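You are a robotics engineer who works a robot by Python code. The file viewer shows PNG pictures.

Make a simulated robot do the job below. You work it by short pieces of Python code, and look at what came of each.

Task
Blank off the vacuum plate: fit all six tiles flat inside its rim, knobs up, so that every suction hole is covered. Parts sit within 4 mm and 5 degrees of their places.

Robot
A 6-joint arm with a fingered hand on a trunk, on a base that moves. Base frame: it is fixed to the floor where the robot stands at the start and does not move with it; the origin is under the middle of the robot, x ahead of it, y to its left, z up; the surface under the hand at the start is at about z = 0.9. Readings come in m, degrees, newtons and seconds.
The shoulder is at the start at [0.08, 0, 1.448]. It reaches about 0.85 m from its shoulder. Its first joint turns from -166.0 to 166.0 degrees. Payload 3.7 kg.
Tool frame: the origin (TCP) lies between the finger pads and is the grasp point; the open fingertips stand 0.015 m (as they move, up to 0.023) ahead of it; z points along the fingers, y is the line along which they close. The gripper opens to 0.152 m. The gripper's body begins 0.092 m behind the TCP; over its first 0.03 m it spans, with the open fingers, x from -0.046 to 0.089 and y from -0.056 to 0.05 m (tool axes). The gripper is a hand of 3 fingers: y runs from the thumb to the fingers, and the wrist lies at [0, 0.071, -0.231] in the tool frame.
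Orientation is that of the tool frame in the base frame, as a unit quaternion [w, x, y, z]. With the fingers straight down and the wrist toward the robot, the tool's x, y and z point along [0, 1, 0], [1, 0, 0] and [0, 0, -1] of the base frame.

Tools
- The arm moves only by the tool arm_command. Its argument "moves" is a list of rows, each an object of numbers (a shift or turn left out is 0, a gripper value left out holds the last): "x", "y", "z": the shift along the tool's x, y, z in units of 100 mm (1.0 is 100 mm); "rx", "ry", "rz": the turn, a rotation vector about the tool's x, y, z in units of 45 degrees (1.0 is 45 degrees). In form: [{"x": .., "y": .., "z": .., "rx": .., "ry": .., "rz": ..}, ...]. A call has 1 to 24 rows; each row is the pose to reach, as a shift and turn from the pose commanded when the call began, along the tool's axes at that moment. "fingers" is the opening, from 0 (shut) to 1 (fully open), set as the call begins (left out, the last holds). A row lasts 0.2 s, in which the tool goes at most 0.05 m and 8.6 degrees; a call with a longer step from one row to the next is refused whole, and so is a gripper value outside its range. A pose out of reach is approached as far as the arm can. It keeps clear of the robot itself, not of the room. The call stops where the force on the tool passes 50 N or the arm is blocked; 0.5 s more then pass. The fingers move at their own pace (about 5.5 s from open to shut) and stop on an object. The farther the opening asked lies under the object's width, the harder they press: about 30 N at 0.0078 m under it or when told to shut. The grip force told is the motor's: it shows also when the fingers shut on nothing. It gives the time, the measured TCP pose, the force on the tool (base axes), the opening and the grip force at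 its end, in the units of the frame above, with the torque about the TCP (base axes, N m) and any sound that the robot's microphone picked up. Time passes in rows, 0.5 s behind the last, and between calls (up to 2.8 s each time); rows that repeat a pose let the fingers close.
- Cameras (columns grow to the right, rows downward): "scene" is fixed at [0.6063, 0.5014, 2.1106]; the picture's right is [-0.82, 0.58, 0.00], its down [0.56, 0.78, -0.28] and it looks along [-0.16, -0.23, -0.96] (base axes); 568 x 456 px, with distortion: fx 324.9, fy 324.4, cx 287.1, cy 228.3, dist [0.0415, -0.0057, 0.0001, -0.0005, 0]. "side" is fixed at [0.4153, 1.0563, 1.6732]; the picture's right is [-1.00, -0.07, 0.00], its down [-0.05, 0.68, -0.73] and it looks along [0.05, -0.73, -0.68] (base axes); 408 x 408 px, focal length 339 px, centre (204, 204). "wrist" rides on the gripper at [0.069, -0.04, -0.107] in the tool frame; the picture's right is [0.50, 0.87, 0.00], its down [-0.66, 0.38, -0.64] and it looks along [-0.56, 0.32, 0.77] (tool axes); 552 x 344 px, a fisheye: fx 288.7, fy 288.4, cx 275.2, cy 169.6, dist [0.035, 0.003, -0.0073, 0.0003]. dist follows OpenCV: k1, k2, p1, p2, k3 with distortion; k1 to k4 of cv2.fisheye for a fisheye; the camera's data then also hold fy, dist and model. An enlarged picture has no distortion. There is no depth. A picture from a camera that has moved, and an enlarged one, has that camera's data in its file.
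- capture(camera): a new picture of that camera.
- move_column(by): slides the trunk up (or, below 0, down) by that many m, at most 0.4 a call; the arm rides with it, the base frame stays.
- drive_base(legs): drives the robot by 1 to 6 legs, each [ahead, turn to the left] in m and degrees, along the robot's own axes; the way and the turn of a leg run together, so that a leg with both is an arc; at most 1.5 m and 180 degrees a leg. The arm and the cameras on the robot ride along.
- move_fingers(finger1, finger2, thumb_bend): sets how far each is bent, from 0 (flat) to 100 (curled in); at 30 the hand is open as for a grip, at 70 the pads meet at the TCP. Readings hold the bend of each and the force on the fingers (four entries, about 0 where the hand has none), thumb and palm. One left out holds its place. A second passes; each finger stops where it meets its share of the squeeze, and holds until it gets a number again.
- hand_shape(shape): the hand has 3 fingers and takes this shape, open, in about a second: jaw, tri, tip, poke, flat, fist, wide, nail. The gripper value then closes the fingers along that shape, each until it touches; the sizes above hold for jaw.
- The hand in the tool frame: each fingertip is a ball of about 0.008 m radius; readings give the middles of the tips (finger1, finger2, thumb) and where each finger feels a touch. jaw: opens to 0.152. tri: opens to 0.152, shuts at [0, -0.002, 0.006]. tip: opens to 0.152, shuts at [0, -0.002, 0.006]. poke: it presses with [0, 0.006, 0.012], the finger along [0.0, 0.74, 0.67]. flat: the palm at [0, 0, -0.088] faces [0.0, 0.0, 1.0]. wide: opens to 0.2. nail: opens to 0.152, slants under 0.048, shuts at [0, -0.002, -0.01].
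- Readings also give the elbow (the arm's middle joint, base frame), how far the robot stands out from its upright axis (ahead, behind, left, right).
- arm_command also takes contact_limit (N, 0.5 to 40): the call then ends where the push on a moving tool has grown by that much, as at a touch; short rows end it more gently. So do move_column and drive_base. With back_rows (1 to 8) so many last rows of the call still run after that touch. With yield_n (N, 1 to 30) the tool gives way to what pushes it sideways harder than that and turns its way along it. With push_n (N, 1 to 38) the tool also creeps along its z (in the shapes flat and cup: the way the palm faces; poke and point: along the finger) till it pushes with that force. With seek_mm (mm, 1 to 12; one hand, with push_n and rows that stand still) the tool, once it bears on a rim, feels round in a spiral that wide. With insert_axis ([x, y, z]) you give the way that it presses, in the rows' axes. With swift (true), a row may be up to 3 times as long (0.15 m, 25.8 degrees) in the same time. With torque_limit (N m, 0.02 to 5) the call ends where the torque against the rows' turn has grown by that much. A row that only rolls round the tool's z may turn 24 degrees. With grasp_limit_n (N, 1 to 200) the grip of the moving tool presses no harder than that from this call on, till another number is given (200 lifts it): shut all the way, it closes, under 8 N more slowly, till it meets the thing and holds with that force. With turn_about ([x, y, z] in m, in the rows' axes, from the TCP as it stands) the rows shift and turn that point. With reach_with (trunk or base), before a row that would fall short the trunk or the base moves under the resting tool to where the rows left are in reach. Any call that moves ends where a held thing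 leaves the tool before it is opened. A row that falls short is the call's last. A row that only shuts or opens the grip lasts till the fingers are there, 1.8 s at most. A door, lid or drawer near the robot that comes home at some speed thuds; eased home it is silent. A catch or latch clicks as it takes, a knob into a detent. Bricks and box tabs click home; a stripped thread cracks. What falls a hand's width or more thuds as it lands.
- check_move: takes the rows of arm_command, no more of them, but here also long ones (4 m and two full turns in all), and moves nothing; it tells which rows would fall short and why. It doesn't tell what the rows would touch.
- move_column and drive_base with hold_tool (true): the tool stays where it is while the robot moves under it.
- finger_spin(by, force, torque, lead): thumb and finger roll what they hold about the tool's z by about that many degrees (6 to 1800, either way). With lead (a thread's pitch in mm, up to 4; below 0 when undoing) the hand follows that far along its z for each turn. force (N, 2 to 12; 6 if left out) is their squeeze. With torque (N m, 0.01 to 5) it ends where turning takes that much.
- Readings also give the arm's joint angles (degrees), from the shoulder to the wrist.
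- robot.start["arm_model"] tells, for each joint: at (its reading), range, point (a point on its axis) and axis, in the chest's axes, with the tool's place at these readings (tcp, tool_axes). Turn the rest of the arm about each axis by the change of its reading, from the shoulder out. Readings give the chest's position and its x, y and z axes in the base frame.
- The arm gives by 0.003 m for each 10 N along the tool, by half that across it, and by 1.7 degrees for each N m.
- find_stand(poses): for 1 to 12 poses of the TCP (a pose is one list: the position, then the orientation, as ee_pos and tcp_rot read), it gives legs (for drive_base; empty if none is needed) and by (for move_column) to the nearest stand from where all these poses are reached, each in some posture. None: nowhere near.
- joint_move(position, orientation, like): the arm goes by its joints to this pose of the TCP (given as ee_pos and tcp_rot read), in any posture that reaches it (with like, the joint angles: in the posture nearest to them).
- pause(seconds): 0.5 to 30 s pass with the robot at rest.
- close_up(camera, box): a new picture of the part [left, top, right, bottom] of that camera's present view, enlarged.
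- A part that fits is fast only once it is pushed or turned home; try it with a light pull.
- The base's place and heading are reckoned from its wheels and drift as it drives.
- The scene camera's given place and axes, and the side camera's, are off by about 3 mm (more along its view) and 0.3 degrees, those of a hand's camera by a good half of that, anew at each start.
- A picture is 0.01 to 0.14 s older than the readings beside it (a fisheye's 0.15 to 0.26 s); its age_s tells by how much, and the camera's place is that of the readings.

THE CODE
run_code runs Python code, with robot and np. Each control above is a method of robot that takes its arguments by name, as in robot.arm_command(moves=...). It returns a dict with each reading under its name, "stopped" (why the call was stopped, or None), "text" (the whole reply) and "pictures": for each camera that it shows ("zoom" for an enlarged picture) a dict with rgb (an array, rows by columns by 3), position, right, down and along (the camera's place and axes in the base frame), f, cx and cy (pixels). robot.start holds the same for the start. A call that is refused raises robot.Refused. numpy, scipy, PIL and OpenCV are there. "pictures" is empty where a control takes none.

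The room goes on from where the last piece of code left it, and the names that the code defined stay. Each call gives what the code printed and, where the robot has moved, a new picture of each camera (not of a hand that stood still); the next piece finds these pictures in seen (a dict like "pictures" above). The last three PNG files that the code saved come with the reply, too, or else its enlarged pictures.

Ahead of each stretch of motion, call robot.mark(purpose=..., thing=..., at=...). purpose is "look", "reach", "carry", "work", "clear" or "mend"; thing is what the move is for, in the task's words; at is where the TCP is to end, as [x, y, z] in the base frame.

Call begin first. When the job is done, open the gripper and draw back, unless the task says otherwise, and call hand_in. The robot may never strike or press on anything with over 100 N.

Request:
begin()

```text
The code runs in /workdir/runs/start0.
time_s: 0.0
ee_pos: [0.4694, -0.2423, 0.9239]
tcp_rot: [0.0, 0.707, 0.707, 0.0]
contact_force: [0.3, 0.2, 0.1]
wrist_torque: [-0.01, 0.0, -0.01]
opening: 0.1517
gripper_force: 0.1
shape: jaw
bend: [30.0, 30.0, 30.0]
finger forces: [0.1, 0.0, 0.1, 0.0, 0.0, 0.0]
fingertips: [[0.0732, 0.0428, 0.006], [-0.0731, 0.042, 0.0065], [0.0001, -0.0844, 0.0056]]
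joint angles: [27.8, 45.5, 0.0, 34.4, -19.3, -115.2, -30.5]
elbow: [0.3179, -0.1242, 1.2348]
trunk travel left (down, up): [-0.808, 0.032]
robot x, y, heading: [-0.0008, 0.002, -0.1]
stands out: [0.601, 0.268, 0.304, 0.327]
chest position: [0.0007, 0.0003, 1.4477]
chest axes: [[1.0, 0.0, 0.0], [0.0, 1.0, 0.0001], [0.0, -0.0001, 1.0]]
at 0 s; pictures: scene, wrist, side
```

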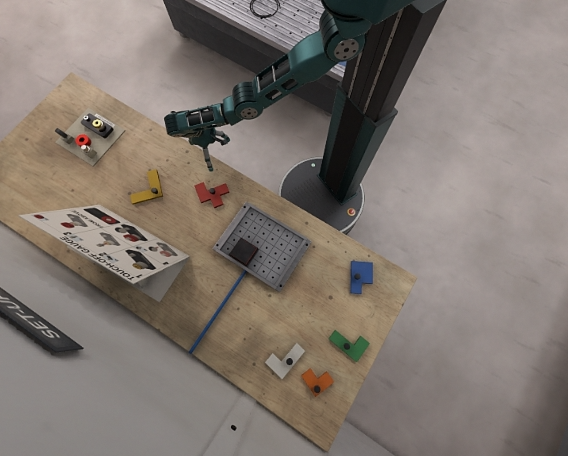

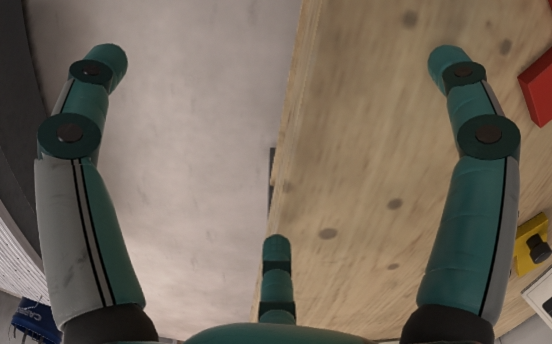

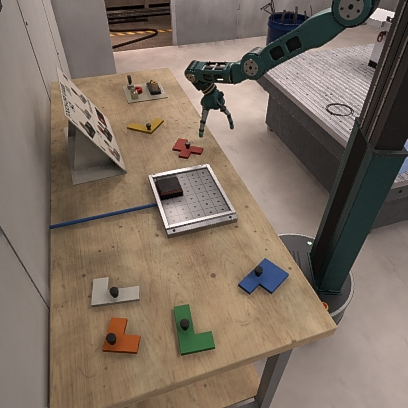

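```python
from PIL import Image
import cv2, os
print(robot.start.keys())
print(robot.start['arm_model'])
for k,v in robot.start['pictures'].items():
    print(k,{a:b for a,b in v.items() if a!='rgb'})
r=robot.close_up(camera='scene',box=[200,185,330,305])
print(r['text']); print({a:b for a,b in r['pictures']['zoom'].items() if a!='rgb'}, r['pictures']['zoom']['rgb'].shape)
zp=r['pictures']['zoom']
r=robot.close_up(camera='side',box=[140,150,245,245])
zs=r['pictures']['zoom']
```

```text
dict_keys(['stopped', 'text', 'time_s', 'ee_pos', 'tcp_rot', 'contact_force', 'wrist_torque', 'opening', 'gripper_force', 'shape', 'bend', 'finger forces', 'fingertips', 'joint angles', 'elbow', 'trunk travel left (down, up)', 'robot x, y, heading', 'stands out', 'chest position', 'chest axes', 'pictures', 'arm_model'])
{'at': [27.79, 45.51, 0.0, 34.37, -19.33, -115.16, -30.47], 'range': [[-164.0, 164.0], [-66.0, 124.0], [0.0, 0.0], [2.0, 147.0], [-164.0, 164.0], [-115.0, 55.0], [-172.0, 172.0]], 'point': [[0.0799, 0.0001, 0.0983], [0.0799, 0.0001, 0.0001], [0.1446, -0.0339, -0.0717], [0.3171, -0.1249, -0.2141], [0.3846, -0.1604, -0.2633], [0.5395, -0.2421, -0.2946], [0.4946, -0.2421, -0.3482]], 'axis': [[0.0, -0.0001, -1.0], [-0.4662, -0.8847, 0.0001], [0.0, 0.0, 0.0], [-0.4662, -0.8847, 0.0001], [0.8709, -0.459, -0.1757], [-0.3885, -0.8619, 0.3259], [-0.6427, 0.0, -0.7661]], 'slides': [False, False, False, False, False, False, False], 'tcp': [0.4689, -0.2421, -0.5252], 'tool_axes': [[0.0, 1.0, 0.0], [1.0, 0.0, 0.0001], [0.0001, 0.0, -1.0]]}
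scene {'position': array([0.6063, 0.5014, 2.1106]), 'right': array([-0.8159,  0.5782,  0.    ]), 'down': array([ 0.5551,  0.7833, -0.2798]), 'along': array([-0.1618, -0.2283, -0.96  ]), 'f': 324.9, 'cx': 287.1, 'cy': 228.3, 'fy': 324.4, 'dist': array([ 0.0415, -0.0057,  0.0001, -0.0005,  0.    ]), 'model': 'radial', 'age_s': 0.025}
wrist {'position': array([ 0.4284, -0.1735,  1.0295]), 'right': array([ 8.656e-01,  5.007e-01, -1.000e-04]), 'down': array([ 0.3837, -0.6632,  0.6427]), 'along': array([ 0.3217, -0.5563, -0.7662]), 'f': 288.7, 'cx': 275.2, 'cy': 169.6, 'fy': 288.4, 'dist': array([ 0.035 ,  0.003 , -0.0073,  0.0003]), 'model': 'fisheye', 'age_s': 0.248}
side {'position': array([0.4153, 1.0563, 1.6732]), 'right': array([-0.9977, -0.0678,  0.    ]), 'down': array([-0.0463,  0.6805, -0.7313]), 'along': array([ 0.0496, -0.7296, -0.6821]), 'f': 338.9, 'cx': 204.0, 'cy': 204.0, 'age_s': 0.049}
3.78 times; it has an f, cx and cy of its own
{'position': array([0.6063, 0.5014, 2.1106]), 'right': array([-0.8159,  0.5782,  0.    ]), 'down': array([ 0.5551,  0.7833, -0.2798]), 'along': array([-0.1618, -0.2283, -0.96  ]), 'f': 1226.9, 'cx': 366.8, 'cy': 163.6, 'age_s': 0.025} (453, 568, 3)
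at 0 s; pictures: 002_zoom.png, 003_zoom.png
```

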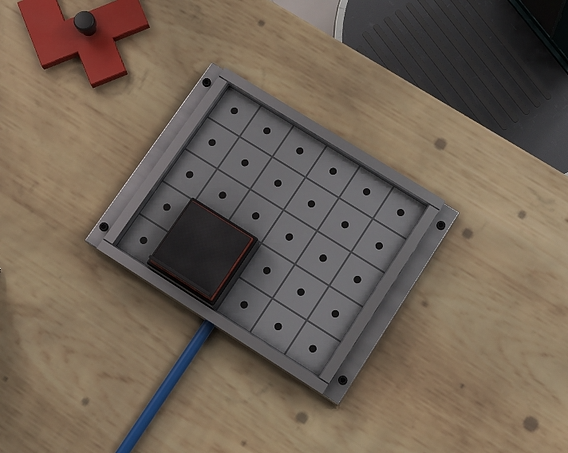

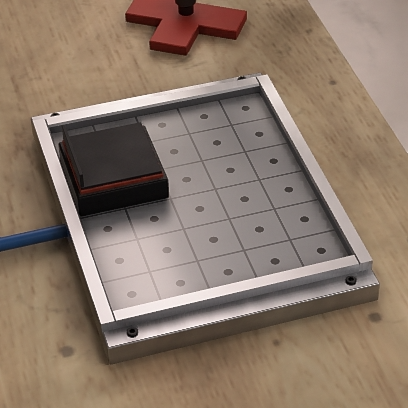

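```python
Z={}
sc={'yellow':(148,187),'red':(211,194),'blue':(361,277),'green':(349,346),'white':(286,361),'orange':(318,382),}
sd={'yellow':(146,126),'red':(188,148),'blue':(264,276),'green':(194,329),'white':(115,292),'orange':(121,336),}
for n,(u,v) in sc.items():
    Z['scene',n]=robot.close_up(camera='scene',box=[u-35,v-28,u+35,v+28])['pictures']['zoom']
for n,(u,v) in sd.items():
    Z['side',n]=robot.close_up(camera='side',box=[u-34,v-34,u+34,v+34])['pictures']['zoom']
for cam in ['scene','side']:
    ims=[Z[cam,n]['rgb'] for n in sc]
    print([i.shape for i in ims])
    im=np.vstack([np.hstack(ims[:3]),np.hstack(ims[3:])])
    Image.fromarray(im).save(f'tiles_{cam}.png')
```

```text
[(453, 568, 3), (453, 568, 3), (453, 568, 3), (453, 568, 3), (453, 568, 3), (453, 568, 3)]
[(408, 408, 3), (408, 408, 3), (408, 408, 3), (408, 408, 3), (408, 408, 3), (408, 408, 3)]
at 0 s; pictures: tiles_scene.png, tiles_side.png
```

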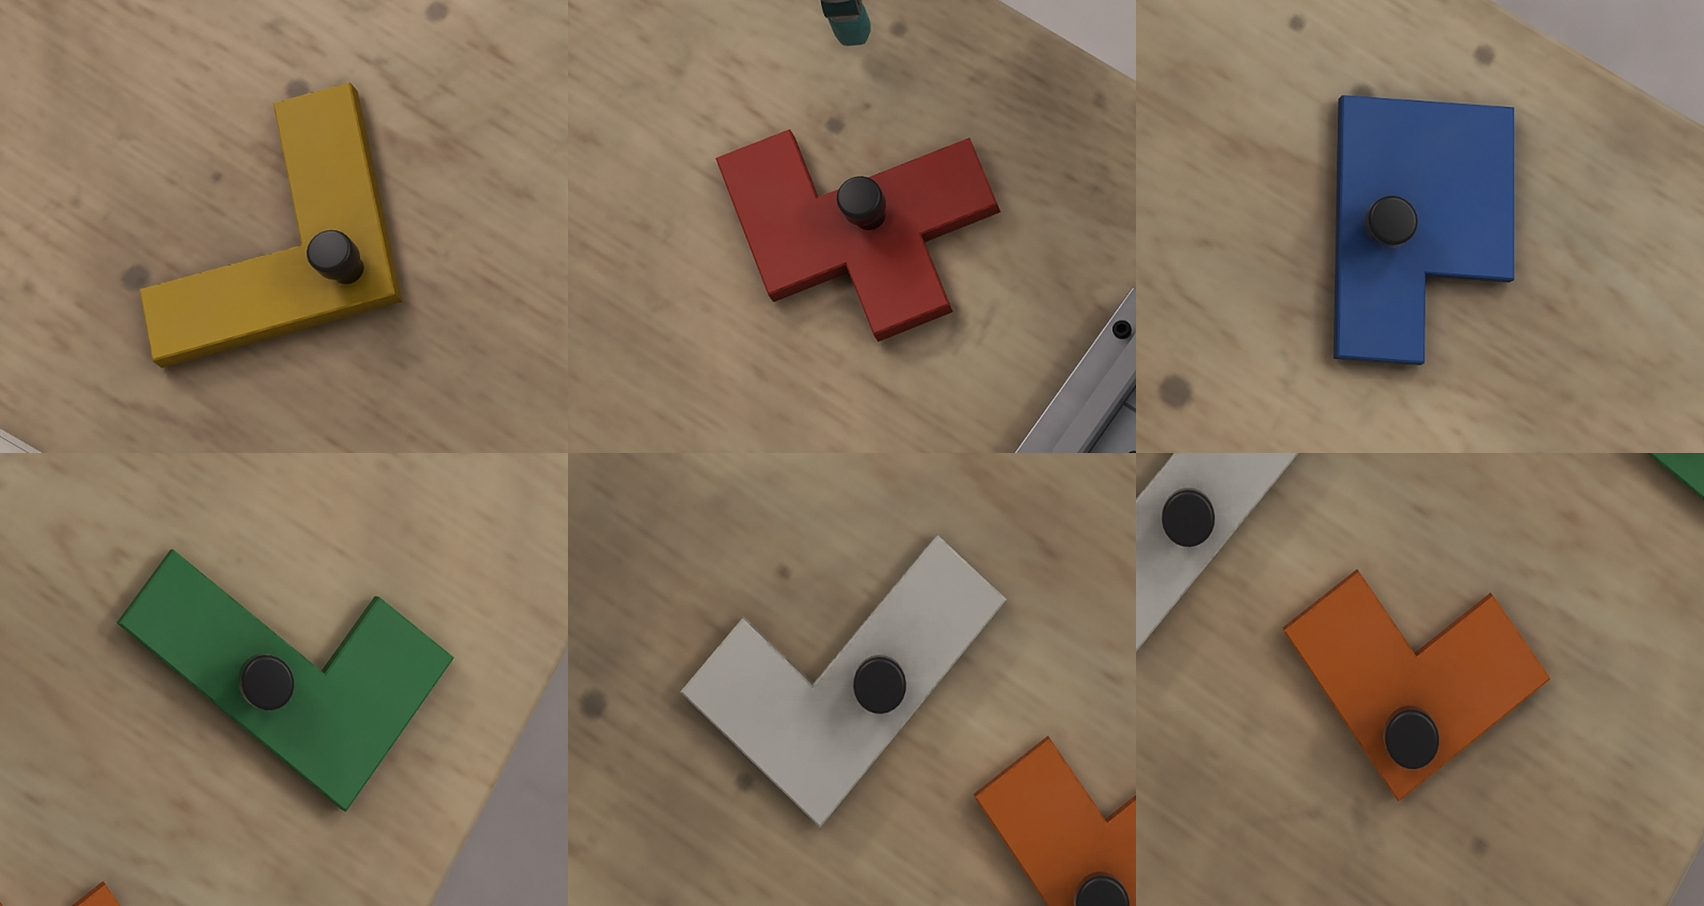

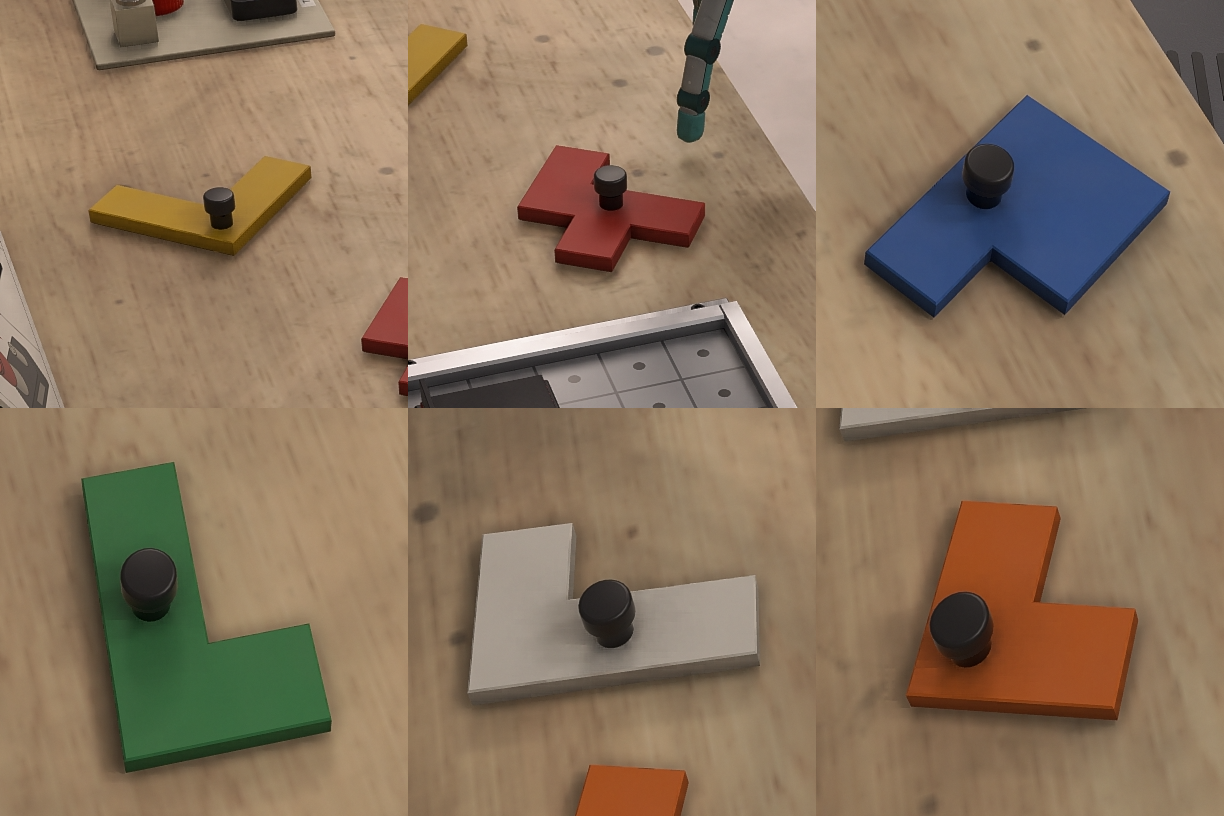

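```python
from scipy.spatial.transform import Rotation as Rot, Slerp
from scipy.optimize import least_squares
np.set_printoptions(precision=4,suppress=True,linewidth=160)
def Rc(p): return np.array([p['right'],p['down'],p['along']])
def ray(p,u,v):
    K=np.array([[p['f'],0,p['cx']],[0,p.get('fy',p['f']),p['cy']],[0,0,1.]])
    pt=np.array([[[u,v]]],float)
    if p.get('model')=='fisheye': x,y=cv2.fisheye.undistortPoints(pt,K,np.array(p['dist']))[0,0]
    elif p.get('model')=='radial': x,y=cv2.undistortPoints(pt,K,np.array(p['dist']))[0,0]
    else: x,y=(u-p['cx'])/p['f'],(v-p['cy'])/p['f']
    d=Rc(p).T@np.array([x,y,1.]); return np.array(p['position']),d/np.linalg.norm(d)
def proj(p,P):
    P=np.atleast_2d(P); q=(P-p['position'])@Rc(p).T
    x=q[:,0]/q[:,2]; y=q[:,1]/q[:,2]
    if p.get('model')=='fisheye':
        r=np.hypot(q[:,0],q[:,1]); th=np.arctan2(r,q[:,2]); k=p['dist']
        td=th*(1+k[0]*th**2+k[1]*th**4+k[2]*th**6+k[3]*th**8); x=q[:,0]/r*td; y=q[:,1]/r*td
    elif p.get('model')=='radial':
        k1,k2,p1,p2,k3=p['dist']; r2=x*x+y*y; s=1+k1*r2+k2*r2**2+k3*r2**3
        x,y=x*s+2*p1*x*y+p2*(r2+2*x*x), y*s+p1*(r2+2*y*y)+2*p2*x*y
    return np.c_[x*p['f']+p['cx'],y*p.get('fy',p['f'])+p['cy']]
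def onz(p,u,v,z):
    o,d=ray(p,u,v); return o+d*(z-o[2])/d[2]
def tri(*obs):
    A=np.zeros((3,3));b=np.zeros(3);rs=[ray(*o) for o in obs]
    for o,d in rs:
        M=np.eye(3)-np.outer(d,d);A+=M;b+=M@o
    P=np.linalg.solve(A,b)
    return P,[np.linalg.norm(np.cross(P-o,d)) for o,d in rs]
names=list(sc)
cs={'yellow':[(274,103),(350,83),(395,292),(154,359),(140,289),(301,245)],
'red':[(716,158),(790,129),(817,197),(969,138),(999,206),(922,235),(950,305),(875,334),(847,263),(771,293)],
'blue':[(1342,96),(1514,107),(1514,279),(1426,273),(1424,362),(1337,357)],
'green':[(173,550),(326,673),(379,598),(454,658),(346,811),(120,623)],
'white':[(938,536),(1006,599),(820,826),(681,692),(744,620),(813,686)],
'orange':[(1358,573),(1418,656),(1492,597),(1550,679),(1399,800),(1285,631)]}
cd={'yellow':[(266,156),(311,166),(234,243),(89,211),(118,185),(217,206)],
'red':[(556,145),(610,153),(600,190),(705,203),(690,235),(630,227),(612,259),(555,250),(574,216),(518,207)],
'blue':[(1027,95),(1169,192),(1066,302),(992,247),(935,304),(865,253)],
'green':[(82,478),(208,642),(309,624),(331,719),(125,761),(82,478)],
'white':[(755,575),(759,652),(468,693),(483,534),(572,523),(568,599)],
'orange':[(1057,506),(1034,601),(1135,608),(1117,706),(907,696),(962,501)]}
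cd['green'][0]=(174,462)
ks={'yellow':(330,253),'red':(859,199),'blue':(1393,220),'green':(268,683),'white':(880,686),'orange':(1412,740)}
kd={'yellow':(219,195),'red':(610,174),'blue':(989,162),'green':(148,573),'white':(606,603),'orange':(960,619)}
def offs(cam,n):
    i=names.index(n); return np.array([568*(i%3),453*(i//3)]) if cam=='scene' else np.array([408*(i%3),408*(i//3)])
for n in names:
    print(n)
    for a,b in list(zip(cs[n],cd[n]))+[(ks[n],kd[n])]:
        P,e=tri((Z['scene',n],*(a-offs('scene',n))),(Z['side',n],*(b-offs('side',n))))
        print('  ',P,np.round(e[0]*1000,1))
print('plate')
for a,b in [((234,111),(245.5,108)),((400.5,212.5),(321,251)),((313,348.5),(132,294.5)),((244,304.5),(107.5,229)),((219,76),(259,76)),((107,240),(47,117)),((192,199),(143,119)),((253,237),(162,169)),((212,301),(77,186))]:
    print(tri((zp,*a),(zs,*b)))
```

```text
yellow
   [ 0.7232 -0.2979  0.9195] 2.0
   [ 0.6874 -0.2859  0.9193] 1.9
   [ 0.7242 -0.1751  0.9193] 1.4
   [ 0.836  -0.2119  0.919 ] 1.2
   [ 0.8237 -0.2477  0.92  ] 2.0
   [ 0.7476 -0.2238  0.9192] 3.4
   [ 0.7367 -0.1965  0.9444] 2.0
red
   [ 0.6021 -0.1387  0.9196] 1.1
   [ 0.5643 -0.131   0.9196] 1.3
   [ 0.57   -0.0972  0.9112] 3.4
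   [ 0.4952 -0.0764  0.9186] 0.9
   [ 0.5024 -0.0369  0.9199] 1.2
   [ 0.5417 -0.0464  0.918 ] 0.5
   [ 0.5497 -0.007   0.9199] 0.8
   [ 0.5872 -0.0155  0.9192] 0.7
   [ 0.5792 -0.0543  0.9195] 0.4
   [ 0.6173 -0.0624  0.9194] 0.5
   [ 0.557  -0.068   0.9437] 1.3
blue
   [0.2849 0.458  0.9198] 0.3
   [0.2245 0.5075 0.9192] 1.1
   [0.2747 0.5679 0.9204] 1.1
   [0.305  0.543  0.9209] 0.8
   [0.3306 0.5731 0.9209] 0.8
   [0.3602 0.549  0.9197] 0.5
   [0.3079 0.5155 0.9444] 0.5
green
   [0.4822 0.6159 0.9213] 0.2
   [0.4607 0.6924 0.9233] 0.8
   [0.4229 0.682  0.9218] 0.4
   [0.4126 0.719  0.9231] 0.6
   [0.4874 0.7397 0.923 ] 0.5
   [0.5188 0.6262 0.9222] 0.3
   [0.485  0.6779 0.9459] 0.4
white
   [0.6169 0.5733 0.9221] 0.2
   [0.6078 0.6101 0.9219] 0.5
   [0.7226 0.6368 0.9218] 0.2
   [0.7401 0.561  0.9224] 0.5
   [0.7027 0.553  0.9229] 0.4
   [0.6938 0.591  0.9228] 0.4
   [0.6698 0.6052 0.9444] 0.5
orange
   [0.6259 0.6648 0.9227] 0.4
   [0.6249 0.7044 0.9237] 0.0
   [0.5862 0.7042 0.9228] 0.3
   [0.5853 0.7422 0.9239] 0.7
   [0.6633 0.743  0.9225] 0.0
   [0.6638 0.6653 0.9229] 0.1
   [0.6446 0.7237 0.946 ] 0.4
plate
(array([0.4842, 0.0965, 0.9281]), [np.float64(0.0007334939596257318), np.float64(0.0007334939596258213)])
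(array([0.4089, 0.2807, 0.9276]), [np.float64(3.323597893216063e-05), np.float64(3.32359789320683e-05)])
(array([0.5561, 0.3414, 0.9288]), [np.float64(0.00021022085464777345), np.float64(0.0002102208546478625)])
(array([0.5865, 0.2676, 0.9286]), [np.float64(0.00027367960901459134), np.float64(0.0002736796090146853)])
(array([0.4755, 0.0591, 0.937 ]), [np.float64(0.0020778277808548955), np.float64(0.002077827780855017)])
(array([0.6597, 0.1402, 0.9424]), [np.float64(0.001109083289793564), np.float64(0.0011090832897936464)])
(array([0.57  , 0.1584, 0.9592]), [np.float64(0.0011982464391896007), np.float64(0.001198246439189819)])
(array([0.5442, 0.2245, 0.9599]), [np.float64(0.0002287224567989115), np.float64(0.0002287224567988328)])
(array([0.6105, 0.2544, 0.9632]), [np.float64(0.0003553573373133408), np.float64(0.00035535733731316134)])
at 0 s; pictures: none, as the robot has not moved
```

```python
def R2(t): t=np.radians(t); return np.array([[np.cos(t),-np.sin(t)],[np.sin(t),np.cos(t)]])
from matplotlib.path import Path as MPath
```

```text
Traceback (most recent call last):
  File "code4", line 3, in <module>
    from matplotlib.path import Path as MPath
ModuleNotFoundError: No module named 'matplotlib'
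at 0 s; pictures: none, as the robot has not moved
```

```python
def R2(t): t=np.radians(t); return np.array([[np.cos(t),-np.sin(t)],[np.sin(t),np.cos(t)]])
T={}
for n in names:
    pts=np.array([onz(Z['scene',n],*(a-offs('scene',n)),0.921)[:2] for a in cs[n]])
    k=onz(Z['scene',n],*(ks[n]-offs('scene',n)),0.945)[:2]
    e=np.roll(pts,-1,0)-pts
    ang=np.degrees(np.angle(np.sum(np.linalg.norm(e,axis=1)**2*np.exp(4j*np.arctan2(e[:,1],e[:,0])))))/4
    loc=(pts-k)@R2(ang)/0.04
    poly=np.round(loc-0.5)+0.5
    area=0.5*np.sum(poly[:,0]*np.roll(poly[:,1],-1)-poly[:,1]*np.roll(poly[:,0],-1))
    if area<0: poly=poly[::-1]; loc=loc[::-1]
    cells=[(i,j) for i in range(-3,4) for j in range(-3,4) if cv2.pointPolygonTest(poly.astype(np.float32),(i,j),False)>0]
    T[n]=dict(xy=k,ang=ang,poly=poly,cells=cells)
    print(n,k,round(ang,2),cells); print(np.round(loc*40,1).tolist())
free={(i,j) for i in range(5) for j in range(6)}-{(3,1),(3,2),(4,1),(4,2)}
def rotc(c,k):
    for _ in range(k): c=(-c[1],c[0])
    return c
sols=[]
def solve(fr,left,acc):
    if not left: sols.append(dict(acc)); return
    c0=min(fr)
    for n in left:
        for k in range(4):
            cc=[rotc(c,k) for c in T[n]['cells']]; m=min(cc); o=(c0[0]-m[0],c0[1]-m[1])
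            s={(c[0]+o[0],c[1]+o[1]) for c in cc}
            if s<=fr: solve(fr-s,[x for x in left if x!=n],acc+[(n,(o,k,s))])
solve(free,names,[])
wrap=lambda a:(a+180)%360-180
for s in sols:
    print({n:(s[n][0],round(wrap(22.3+90*s[n][1]-T[n]['ang']))) for n in names})
    for i in range(5):
        print(' '.join(next((n[0].upper() if s[n][0]==(i,j) else n[0] for n in names if (i,j) in s[n][2]),'#') for j in range(6)))
zp6=robot.close_up(camera='scene',box=[206,198,326,294])['pictures']['zoom']
zs6=robot.close_up(camera='side',box=[145,160,205,220])['pictures']['zoom']
zh=robot.close_up(camera='side',box=[170,55,260,145])['pictures']['zoom']
```

```text
yellow [ 0.7385 -0.1955] -18.34 [(0, -2), (0, -1), (0, 0), (1, 0), (2, 0)]
[[19.8, -21.0], [98.5, -21.0], [98.0, 16.9], [-19.2, 16.5], [-19.0, -99.7], [18.9, -100.0]]
red [ 0.5584 -0.0669] -11.65 [(-1, 0), (0, 0), (0, 1), (1, -1), (1, 0)]
[[57.0, 17.3], [18.2, 17.5], [18.3, 57.3], [-19.9, 57.8], [-20.2, 18.4], [-59.8, 19.2], [-59.2, -20.4], [19.8, -20.9], [19.8, -60.2], [58.2, -60.2]]
blue [0.3075 0.5154] -39.42 [(-1, -1), (-1, 0), (0, -1), (0, 0), (0, 1)]
[[19.2, 59.1], [-19.4, 58.5], [-20.0, 19.1], [-59.4, 18.9], [-59.5, -59.3], [19.0, -58.8]]
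green [0.4846 0.6779] 15.75 [(-1, 1), (0, -1), (0, 0), (0, 1)]
[[18.6, -58.9], [18.9, 59.1], [-59.0, 59.6], [-58.8, 20.9], [-20.1, 20.9], [-19.3, -59.0]]
white [0.6702 0.6053] 13.06 [(-1, 0), (0, 0), (1, -1), (1, 0)]
[[20.4, -19.2], [20.4, -58.1], [58.8, -58.8], [58.5, 18.9], [-59.1, 18.9], [-59.0, -19.1]]
orange [0.645 0.724] 0.53 [(-1, 0), (0, -1), (0, 0)]
[[18.4, -58.7], [18.6, 19.1], [-58.9, 19.6], [-58.7, -18.9], [-20.2, -19.0], [-19.3, -58.7]]
{'yellow': ((4, 5), -49), 'red': ((1, 2), -146), 'blue': ((1, 4), -28), 'green': ((2, 3), -83), 'white': ((3, 0), -171), 'orange': ((0, 0), -158)}
O o r r b b
o r R g B b
w w r G b y
W # # g g y
w # # y y Y
at 0 s; pictures: 016_zoom.png, 017_zoom.png, 018_zoom.png
```

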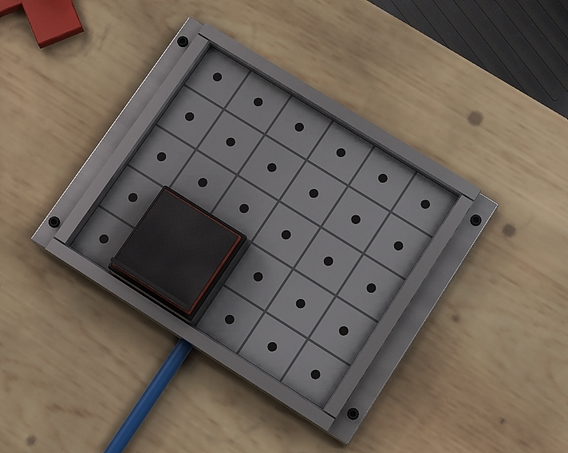

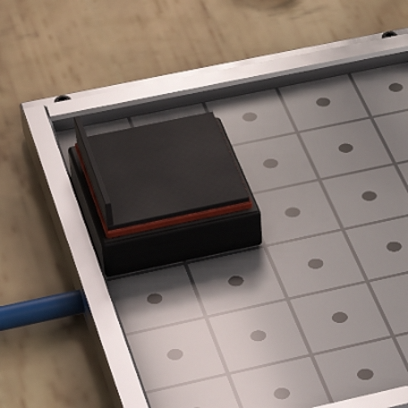

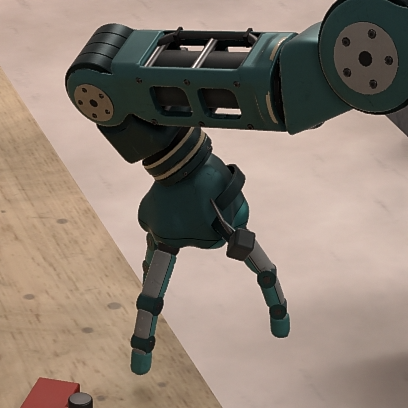

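```python
sol=sols[0]
P0=robot.start['pictures']
for uv in [(72,72),(417,279),(328,451),(0,220)]: print(onz(P0['scene'],*uv,0.91))
z1=robot.close_up(camera='scene',box=[240,0,480,260])['pictures']['zoom']
z2=robot.close_up(camera='side',box=[200,200,408,408])['pictures']['zoom']
z3=robot.close_up(camera='side',box=[200,0,408,208])['pictures']['zoom']
AM=robot.start['arm_model']
idx=[0,1,3,4,5,6]
q0=np.array(AM['at'])[idx]; rng=np.array(AM['range'])[idx]
pt=np.array(AM['point'])[idx]; ax=np.array(AM['axis'])[idx]; ax/=np.linalg.norm(ax,axis=1)[:,None]
def rod(a,t):
    K=np.array([[0,-a[2],a[1]],[a[2],0,-a[0]],[-a[1],a[0],0]]); return np.eye(3)+np.sin(t)*K+(1-np.cos(t))*K@K
def fk(q,full=False):
    R=np.eye(3);t=np.zeros(3);ps=[];axs=[]
    for i in range(6):
        ps.append(R@pt[i]+t); axs.append(R@ax[i])
        Ri=rod(ax[i],np.radians(q[i]-q0[i])); t=R@(pt[i]-Ri@pt[i])+t; R=R@Ri
    p=R@np.array(AM['tcp'])+t; Rt=R@np.array(AM['tool_axes']).T
    return (p,Rt,np.array(ps),np.array(axs)) if full else (p,Rt)
for q in [[0,0,0,0,0,0],[0,0,0,0,-90,0]]:
    print(*fk(q,True),sep='\n')
```

```text
[ 0.7571 -0.9044  0.91  ]
[0.1281 0.6484 0.91  ]
[0.7227 0.8896 0.91  ]
[ 1.2679 -0.4365  0.91  ]
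[ 0.174   0.0001 -0.8249]
[[ 0.      0.7661  0.6428]
 [ 1.      0.0001 -0.0001]
 [-0.0002  0.6428 -0.7661]]
[[ 0.0799  0.0001  0.0983]
 [ 0.0799  0.0001  0.0001]
 [ 0.115   0.0001 -0.3413]
 [ 0.0799  0.0001 -0.425 ]
 [ 0.0799  0.0001 -0.6029]
 [ 0.0799  0.0001 -0.6728]]
[[ 0.     -0.0001 -1.    ]
 [ 0.     -1.      0.0001]
 [ 0.     -1.      0.0001]
 [-0.     -0.0002 -1.    ]
 [-0.     -1.      0.0002]
 [-0.     -0.0002 -1.    ]]
[-0.1422  0.0001 -0.697 ]
[[ 0.      0.6428 -0.7661]
 [ 1.     -0.0001 -0.0001]
 [-0.0001 -0.7661 -0.6428]]
[[ 0.0799  0.0001  0.0983]
 [ 0.0799  0.0001  0.0001]
 [ 0.115   0.0001 -0.3413]
 [ 0.0799  0.0001 -0.425 ]
 [ 0.0799  0.0001 -0.6029]
 [ 0.0099  0.0001 -0.6029]]
[[ 0.     -0.0001 -1.    ]
 [ 0.     -1.      0.0001]
 [ 0.     -1.      0.0001]
 [-0.     -0.0002 -1.    ]
 [-0.     -1.      0.0002]
 [-1.      0.      0.    ]]
at 0 s; pictures: 019_zoom.png, 020_zoom.png, 021_zoom.png
```

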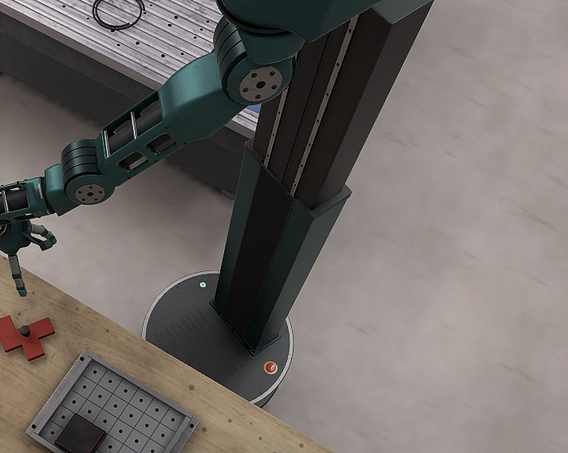

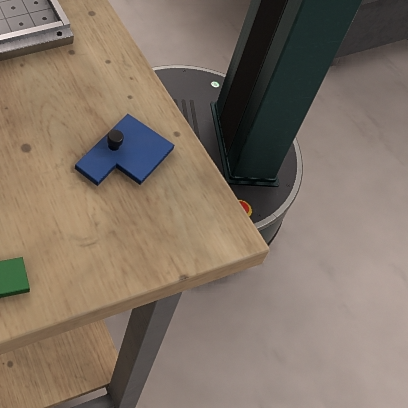

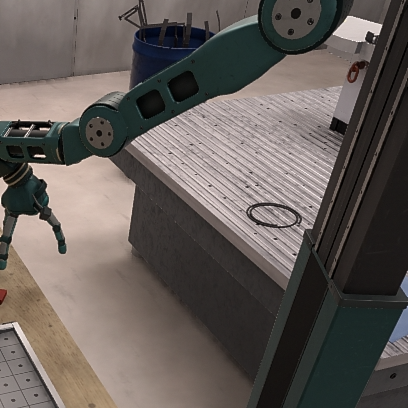

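```python
TA=22.05
def nt(P): return np.r_[np.array(P[:2])@R2(TA),P[2:]]
zw=robot.close_up(camera='wrist',box=[200,120,350,230])['pictures']['zoom']
z4=robot.close_up(camera='side',box=[190,300,298,408])['pictures']['zoom']
for uv in [(182,292),(135,405),(110,387),(158,300),(105,346),(30,405)]:
    print('z2',uv,[nt(onz(z2,*uv,z)) for z in (0.15,0.25,0.5,0.8)])
for uv in [(270,148),(272,210),(275,148)]:
    print('wr',uv,[nt(onz(P0['wrist'],*uv,z)) for z in (0,0.15,0.25,0.5)])
print(tri((z1,270,368),(z2,244,207)),tri((z1,202.5,285),(z2,215,84)))
for uv in [(142,335),(294,348),(215,270),(260,405)]: print(onz(z1,*uv,0.25))
print('column',tri((z1,255,354),(z2,231,186)),tri((z1,311,221),(z3,341,302)),tri((z1,246,146),(z3,308,232)))
print('bed',[onz(z1,*uv,0.8) for uv in [(0,15),(255,135)]],[onz(z3,*uv,0.8) for uv in [(125,148),(285,270)]])
```

```text
z2 (182, 292) [array([0.1903, 0.3084, 0.15  ]), array([0.2291, 0.3422, 0.25  ]), array([0.3262, 0.4267, 0.5   ]), array([0.4426, 0.5281, 0.8   ])]
z2 (135, 405) [array([0.3966, 0.4856, 0.15  ]), array([0.4219, 0.5077, 0.25  ]), array([0.4851, 0.5631, 0.5   ]), array([0.5609, 0.6296, 0.8   ])]
z2 (110, 387) [array([0.4312, 0.4389, 0.15  ]), array([0.4542, 0.4642, 0.25  ]), array([0.5117, 0.5272, 0.5   ]), array([0.5807, 0.6029, 0.8   ])]
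z2 (158, 300) [array([0.2515, 0.3077, 0.15  ]), array([0.2863, 0.3416, 0.25  ]), array([0.3733, 0.4262, 0.5   ]), array([0.4776, 0.5277, 0.8   ])]
z2 (105, 346) [array([0.4076, 0.3614, 0.15  ]), array([0.4322, 0.3917, 0.25  ]), array([0.4935, 0.4675, 0.5   ]), array([0.5672, 0.5584, 0.8   ])]
z2 (30, 405) [array([0.6009, 0.4186, 0.15  ]), array([0.6128, 0.4451, 0.25  ]), array([0.6424, 0.5115, 0.5   ]), array([0.678 , 0.5912, 0.8   ])]
wr (270, 148) [array([ 0.4121, -1.0573,  0.    ]), array([ 0.4005, -0.9501,  0.15  ]), array([ 0.3927, -0.8786,  0.25  ]), array([ 0.3732, -0.7   ,  0.5   ])]
wr (272, 210) [array([ 0.4741, -1.4566,  0.    ]), array([ 0.4534, -1.2912,  0.15  ]), array([ 0.4396, -1.181 ,  0.25  ]), array([ 0.4051, -0.9054,  0.5   ])]
wr (275, 148) [array([ 0.4339, -1.0543,  0.    ]), array([ 0.419 , -0.9475,  0.15  ]), array([ 0.4091, -0.8763,  0.25  ]), array([ 0.3844, -0.6984,  0.5   ])]
(array([-0.0776,  0.2016,  0.2709]), [np.float64(0.0028849661110360164), np.float64(0.0028849661110358893)]) (array([-0.0756, -0.1819,  0.2636]), [np.float64(0.0001608807456289714), np.float64(0.0001608807456290419)])
[ 0.2056 -0.1543  0.25  ]
[-0.1955  0.1891  0.25  ]
[-0.1532 -0.2088  0.25  ]
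[0.0269 0.282  0.25  ]
column (array([-0.072 ,  0.1275,  0.2431]), [np.float64(0.0022376527377648346), np.float64(0.002237652737764809)]) (array([-0.0624,  0.1221,  1.0517]), [np.float64(0.0020505482944983494), np.float64(0.002050548294498389)]) (array([-0.0673, -0.1064,  1.052 ]), [np.float64(0.00301843791551159), np.float64(0.0030184379155117945)])
bed [array([ 0.0853, -1.0334,  0.8   ]), array([-0.2654, -0.2646,  0.8   ])] [array([ 0.1807, -1.1009,  0.8   ]), array([-0.1637, -0.3877,  0.8   ])]
at 0 s; pictures: 022_zoom.png, 023_zoom.png
```

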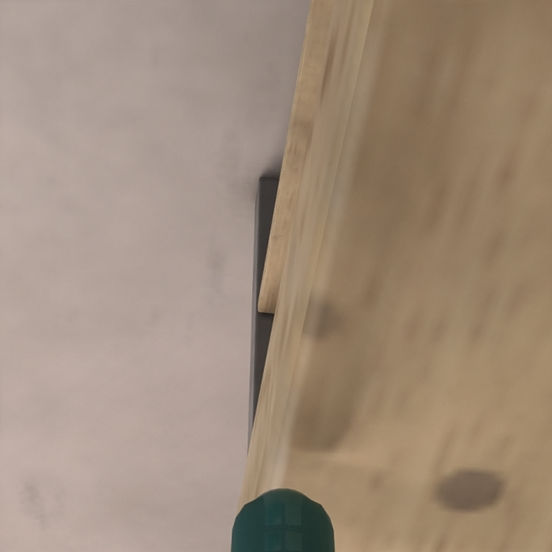

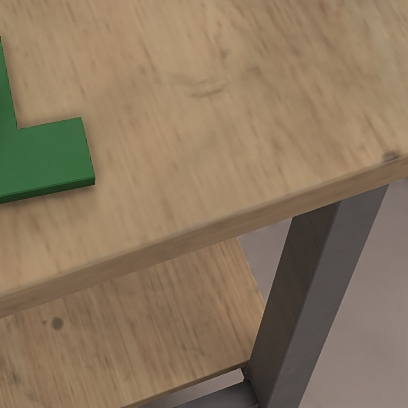

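```python
for uv in [(258,311),(310,0),(260,178),(279,178)]:
    print(uv,[nt(onz(zw,*uv,z)) for z in (0,0.15,0.2,0.25,0.3)])
for uv in [(238,238),(266,308),(250,360)]:
    print(uv,[nt(onz(z4,*uv,z)) for z in (0,0.15,0.2,0.25,0.3)])
def Rz(a): return rod(np.array([0,0,1.]),np.radians(a))
Rdown=np.array([[0,1,0],[1,0,0],[0,0,-1.]])
def Rtool(yaw): return Rz(yaw)@Rdown     # yaw = heading of the tool's y
p_0,R_0,ps0,ax0=fk(np.zeros(6),True)
Wt=R_0.T@(ps0[4]-p_0); SH=ps0[1]; u1=ps0[2]-SH; u2=ps0[4]-ps0[2]
L1=np.linalg.norm(u1);L2=np.linalg.norm(u2); a1=np.arctan2(u1[0],-u1[2]); a2=np.arctan2(u2[0],-u2[2])
def ik(p,R,base,flip=False):
    # base=(x,y,heading,chest z)
    B=Rz(base[2]); pc=B.T@(np.array(p)-[base[0],base[1],base[3]]); Rc_=B.T@R
    w=pc+Rc_@Wt-SH; r=np.hypot(w[0],w[1]); d=np.linalg.norm(w)
    if d>=L1+L2 or d<0.1: return None
    az=np.arctan2(w[1],w[0]); el=np.arctan2(r,-w[2])
    b1=el-np.arccos((d*d+L1*L1-L2*L2)/(2*d*L1)); b2=el+np.arccos((d*d+L2*L2-L1*L1)/(2*d*L2))
    q1=-az;q2=b1-a1;q3=b2-a2-q2
    R3=Rz(np.degrees(az))@rod(np.array([0,-1.,0]),q2+q3)
    M=R3.T@Rc_@R_0.T   # = Rz(-q4)Ry(-q5)Rz(-q6)
    b=np.arccos(np.clip(M[2,2],-1,1)); a=np.arctan2(M[1,2],M[0,2]); c=np.arctan2(M[2,1],-M[2,0])
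    if flip: b=-b;a+=np.pi;c+=np.pi
    q=wrap(np.degrees([q1,q2,q3,-a,-b,-c]))
    elb=B@(SH+Rz(np.degrees(az))@np.array([L1*np.sin(b1),0,-L1*np.cos(b1)]))+[base[0],base[1],base[3]]
    return q,d,elb
def margin(p,R,base):
    s=ik(p,R,base)
    if s is None: return -99
    q,d,e=s
    return min(np.min(q-rng[:,0]),np.min(rng[:,1]-q),(L1+L2-d)*1000,(e[2]-1.04)*1000)
print(Wt,L1,L2,ik(robot.start['ee_pos'],Rtool(0),(0,0,0,1.4477)))
PL=dict(o=np.array([0.4842,0.0965,0.928]),ang=22.3)
def platept(i,j,h=0): return PL['o']+Rz(PL['ang'])@np.array([0.04*i,0.04*j,h])
for n in names:
    T[n]['cell']=sol[n][0];T[n]['k']=sol[n][1];T[n]['turn']=wrap(PL['ang']+90*sol[n][1]-T[n]['ang'])
def feas(n,bx,by,h,zs=np.arange(1.2,1.481,0.04),step=5):
    out=[]
    pk=np.r_[T[n]['xy'],0.944]; pl=platept(*T[n]['cell'],0.034)
    for z in zs:
        for yaw in range(-180,180,step):
            m=margin(pk,Rtool(yaw),(bx,by,h,z))
            if m<0: continue
            m=min(m,margin(pl,Rtool(yaw+T[n]['turn']),(bx,by,h,z)),margin(pl+[0,0,.045],Rtool(yaw+T[n]['turn']),(bx,by,h,z)))
            if m>0: out.append((round(m,1),round(z,2),yaw))
    return sorted(out,reverse=True)
for sn in (0.074,0.15,0.2):
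  for st in (-0.1,-0.03,0.05,0.15,0.2,0.25,0.3,0.35,0.42):
    b=R2(TA)@[sn-0.08,st]
    print(sn,st,{n:tuple(map(float,f[0])) for n in names for f in [feas(n,*b,TA)] if f})
```

```text
(258, 311) [array([ 0.4407, -1.2787,  0.    ]), array([ 0.4248, -1.1393,  0.15  ]), array([ 0.4196, -1.0928,  0.2   ]), array([ 0.4143, -1.0463,  0.25  ]), array([ 0.409 , -0.9998,  0.3   ])]
(310, 0) [array([ 0.4377, -0.8143,  0.    ]), array([ 0.4223, -0.7426,  0.15  ]), array([ 0.4171, -0.7186,  0.2   ]), array([ 0.412 , -0.6947,  0.25  ]), array([ 0.4069, -0.6708,  0.3   ])]
(260, 178) [array([ 0.4146, -1.0564,  0.    ]), array([ 0.4025, -0.9494,  0.15  ]), array([ 0.3985, -0.9137,  0.2   ]), array([ 0.3945, -0.878 ,  0.25  ]), array([ 0.3905, -0.8423,  0.3   ])]
(279, 178) [array([ 0.4377, -1.0532,  0.    ]), array([ 0.4223, -0.9466,  0.15  ]), array([ 0.4172, -0.9111,  0.2   ]), array([ 0.412 , -0.8755,  0.25  ]), array([ 0.4069, -0.84  ,  0.3   ])]
(238, 238) [array([0.348 , 0.2589, 0.    ]), array([0.3869, 0.3094, 0.15  ]), array([0.3998, 0.3263, 0.2   ]), array([0.4128, 0.3432, 0.25  ]), array([0.4258, 0.36  , 0.3   ])]
(266, 308) [array([0.3499, 0.3464, 0.    ]), array([0.3886, 0.3891, 0.15  ]), array([0.4015, 0.4034, 0.2   ]), array([0.4144, 0.4176, 0.25  ]), array([0.4273, 0.4319, 0.3   ])]
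(250, 360) [array([0.393 , 0.3936, 0.    ]), array([0.4278, 0.4321, 0.15  ]), array([0.4394, 0.445 , 0.2   ]), array([0.451 , 0.4578, 0.25  ]), array([0.4626, 0.4706, 0.3   ])]
[-0.      0.0706 -0.2306] 0.34317703885895395 0.26396768350503286 (array([  27.7829,   45.5718,   34.5676,  -19.3629, -115.4146,  -30.5558]), np.float64(0.5970961216625856), array([ 0.3173, -0.125 ,  1.2339]))
0.074 -0.1 {'yellow': (14.3, 1.24, -160.0), 'red': (12.7, 1.48, -80.0), 'blue': (17.1, 1.36, -140.0)}
0.074 -0.03 {'red': (14.4, 1.48, -85.0), 'blue': (26.4, 1.44, -80.0)}
0.074 0.05 {'red': (6.6, 1.4, -85.0), 'blue': (32.0, 1.48, -165.0)}
0.074 0.15 {'blue': (32.0, 1.48, -180.0)}
0.074 0.2 {'blue': (33.6, 1.48, 175.0)}
0.074 0.25 {'blue': (33.9, 1.48, 170.0), 'green': (6.3, 1.28, -155.0)}
0.074 0.3 {'blue': (34.7, 1.48, 165.0), 'green': (10.6, 1.32, -130.0)}
0.074 0.35 {'blue': (38.0, 1.48, -115.0), 'green': (17.3, 1.32, -170.0)}
0.074 0.42 {'blue': (32.8, 1.44, 155.0), 'green': (15.3, 1.32, -135.0)}
0.15 -0.1 {'yellow': (19.9, 1.4, -145.0), 'red': (6.8, 1.48, 80.0), 'blue': (23.0, 1.44, -140.0)}
0.15 -0.03 {'yellow': (6.5, 1.32, -155.0), 'red': (7.6, 1.48, 65.0), 'blue': (28.5, 1.48, -80.0)}
0.15 0.05 {'red': (11.9, 1.48, -90.0), 'blue': (26.9, 1.48, -165.0)}
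0.15 0.15 {'red': (0.4, 1.36, -95.0), 'blue': (27.4, 1.48, -180.0), 'green': (9.9, 1.36, -115.0)}
0.15 0.2 {'blue': (29.1, 1.48, 175.0), 'green': (12.8, 1.4, -150.0)}
0.15 0.25 {'blue': (28.2, 1.48, 170.0), 'green': (19.2, 1.44, -160.0)}
0.15 0.3 {'blue': (29.1, 1.48, 160.0), 'green': (22.2, 1.44, -165.0)}
0.15 0.35 {'blue': (31.0, 1.48, 155.0), 'green': (23.7, 1.44, -175.0)}
0.15 0.42 {'blue': (37.1, 1.48, -130.0), 'green': (26.8, 1.4, -85.0)}
0.2 -0.1 {'yellow': (24.0, 1.44, -135.0), 'red': (4.7, 1.48, 80.0), 'blue': (26.8, 1.48, -65.0)}
0.2 -0.03 {'yellow': (10.2, 1.36, -140.0), 'red': (5.8, 1.48, 65.0), 'blue': (25.8, 1.48, -145.0)}
0.2 0.05 {'red': (6.6, 1.48, 50.0), 'blue': (25.4, 1.48, -160.0)}
0.2 0.15 {'red': (5.6, 1.44, -105.0), 'blue': (25.8, 1.48, -180.0), 'green': (14.1, 1.44, -145.0)}
0.2 0.2 {'blue': (25.9, 1.48, 175.0), 'green': (20.6, 1.48, -155.0)}
0.2 0.25 {'blue': (24.6, 1.48, 170.0), 'green': (23.9, 1.44, -70.0)}
0.2 0.3 {'blue': (26.4, 1.48, 160.0), 'green': (26.2, 1.44, -75.0), 'white': (1.7, 1.32, -130.0)}
0.2 0.35 {'blue': (28.3, 1.48, 155.0), 'green': (29.9, 1.48, -80.0), 'white': (7.1, 1.2, -120.0)}
0.2 0.42 {'blue': (31.9, 1.48, 145.0), 'green': (34.1, 1.48, -85.0), 'orange': (3.6, 1.2, -140.0)}
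at 0 s; pictures: none, as the robot has not moved
```

```python
def zoom_at(cam,P,half,pic=None):
    pic=pic or P0[cam]; u,v=proj(pic,P)[0]
    hv=half*456/568 if cam=='scene' else half
    return robot.close_up(camera=cam,box=[float(u-half),float(v-hv),float(u+half),float(v+hv)])['pictures']['zoom']
wa=zoom_at('scene',platept(3.5,1.5,0.02),24); wb=zoom_at('side',platept(3.5,1.5,0.02),20)
kb=zoom_at('side',np.r_[T['red']['xy'],0.93],9); kb2=zoom_at('side',np.r_[T['white']['xy'],0.93],12)
kw=robot.close_up(camera='wrist',box=[500,205,552,285])['pictures']['zoom']
rw=robot.close_up(camera='wrist',box=[490,45,552,135])['pictures']['zoom']
def up(im,s): return cv2.resize(im,None,fx=s,fy=s,interpolation=cv2.INTER_CUBIC)
def hcat(ims):
    h=max(i.shape[0] for i in ims); return np.hstack([np.pad(i,((0,h-i.shape[0]),(0,0),(0,0))) for i in ims])
def gam(im,g=0.6): return (255*(im/255.)**g).astype(np.uint8)
Image.fromarray(gam(hcat([up(wa['rgb'],2),up(wb['rgb'],2)]))).save('a.png')
Image.fromarray(gam(hcat([kb['rgb'],kb2['rgb'],kw['rgb'],rw['rgb']]))).save('b.png')
print([x['rgb'].shape for x in (wa,wb,kb,kb2,kw,rw)],[x['f'] for x in (wa,wb,kb,kb2,kw,rw)])
print({a:b for a,b in kw.items() if a!='rgb'})
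```

```text
[(453, 568, 3), (408, 408, 3), (408, 408, 3), (408, 408, 3), (552, 552, 3), (552, 552, 3)] [3806.0, 3457.1, 5422.8, 5422.8, 1107.1, 950.4]
{'position': array([ 0.4284, -0.1735,  1.0295]), 'right': array([ 0.8656,  0.5007, -0.0001]), 'down': array([ 0.3837, -0.6632,  0.6427]), 'along': array([ 0.3217, -0.5563, -0.7662]), 'f': 1107.1, 'cx': -1065.6, 'cy': -145.9, 'age_s': 0.248}
at 0 s; pictures: a.png, b.png
```

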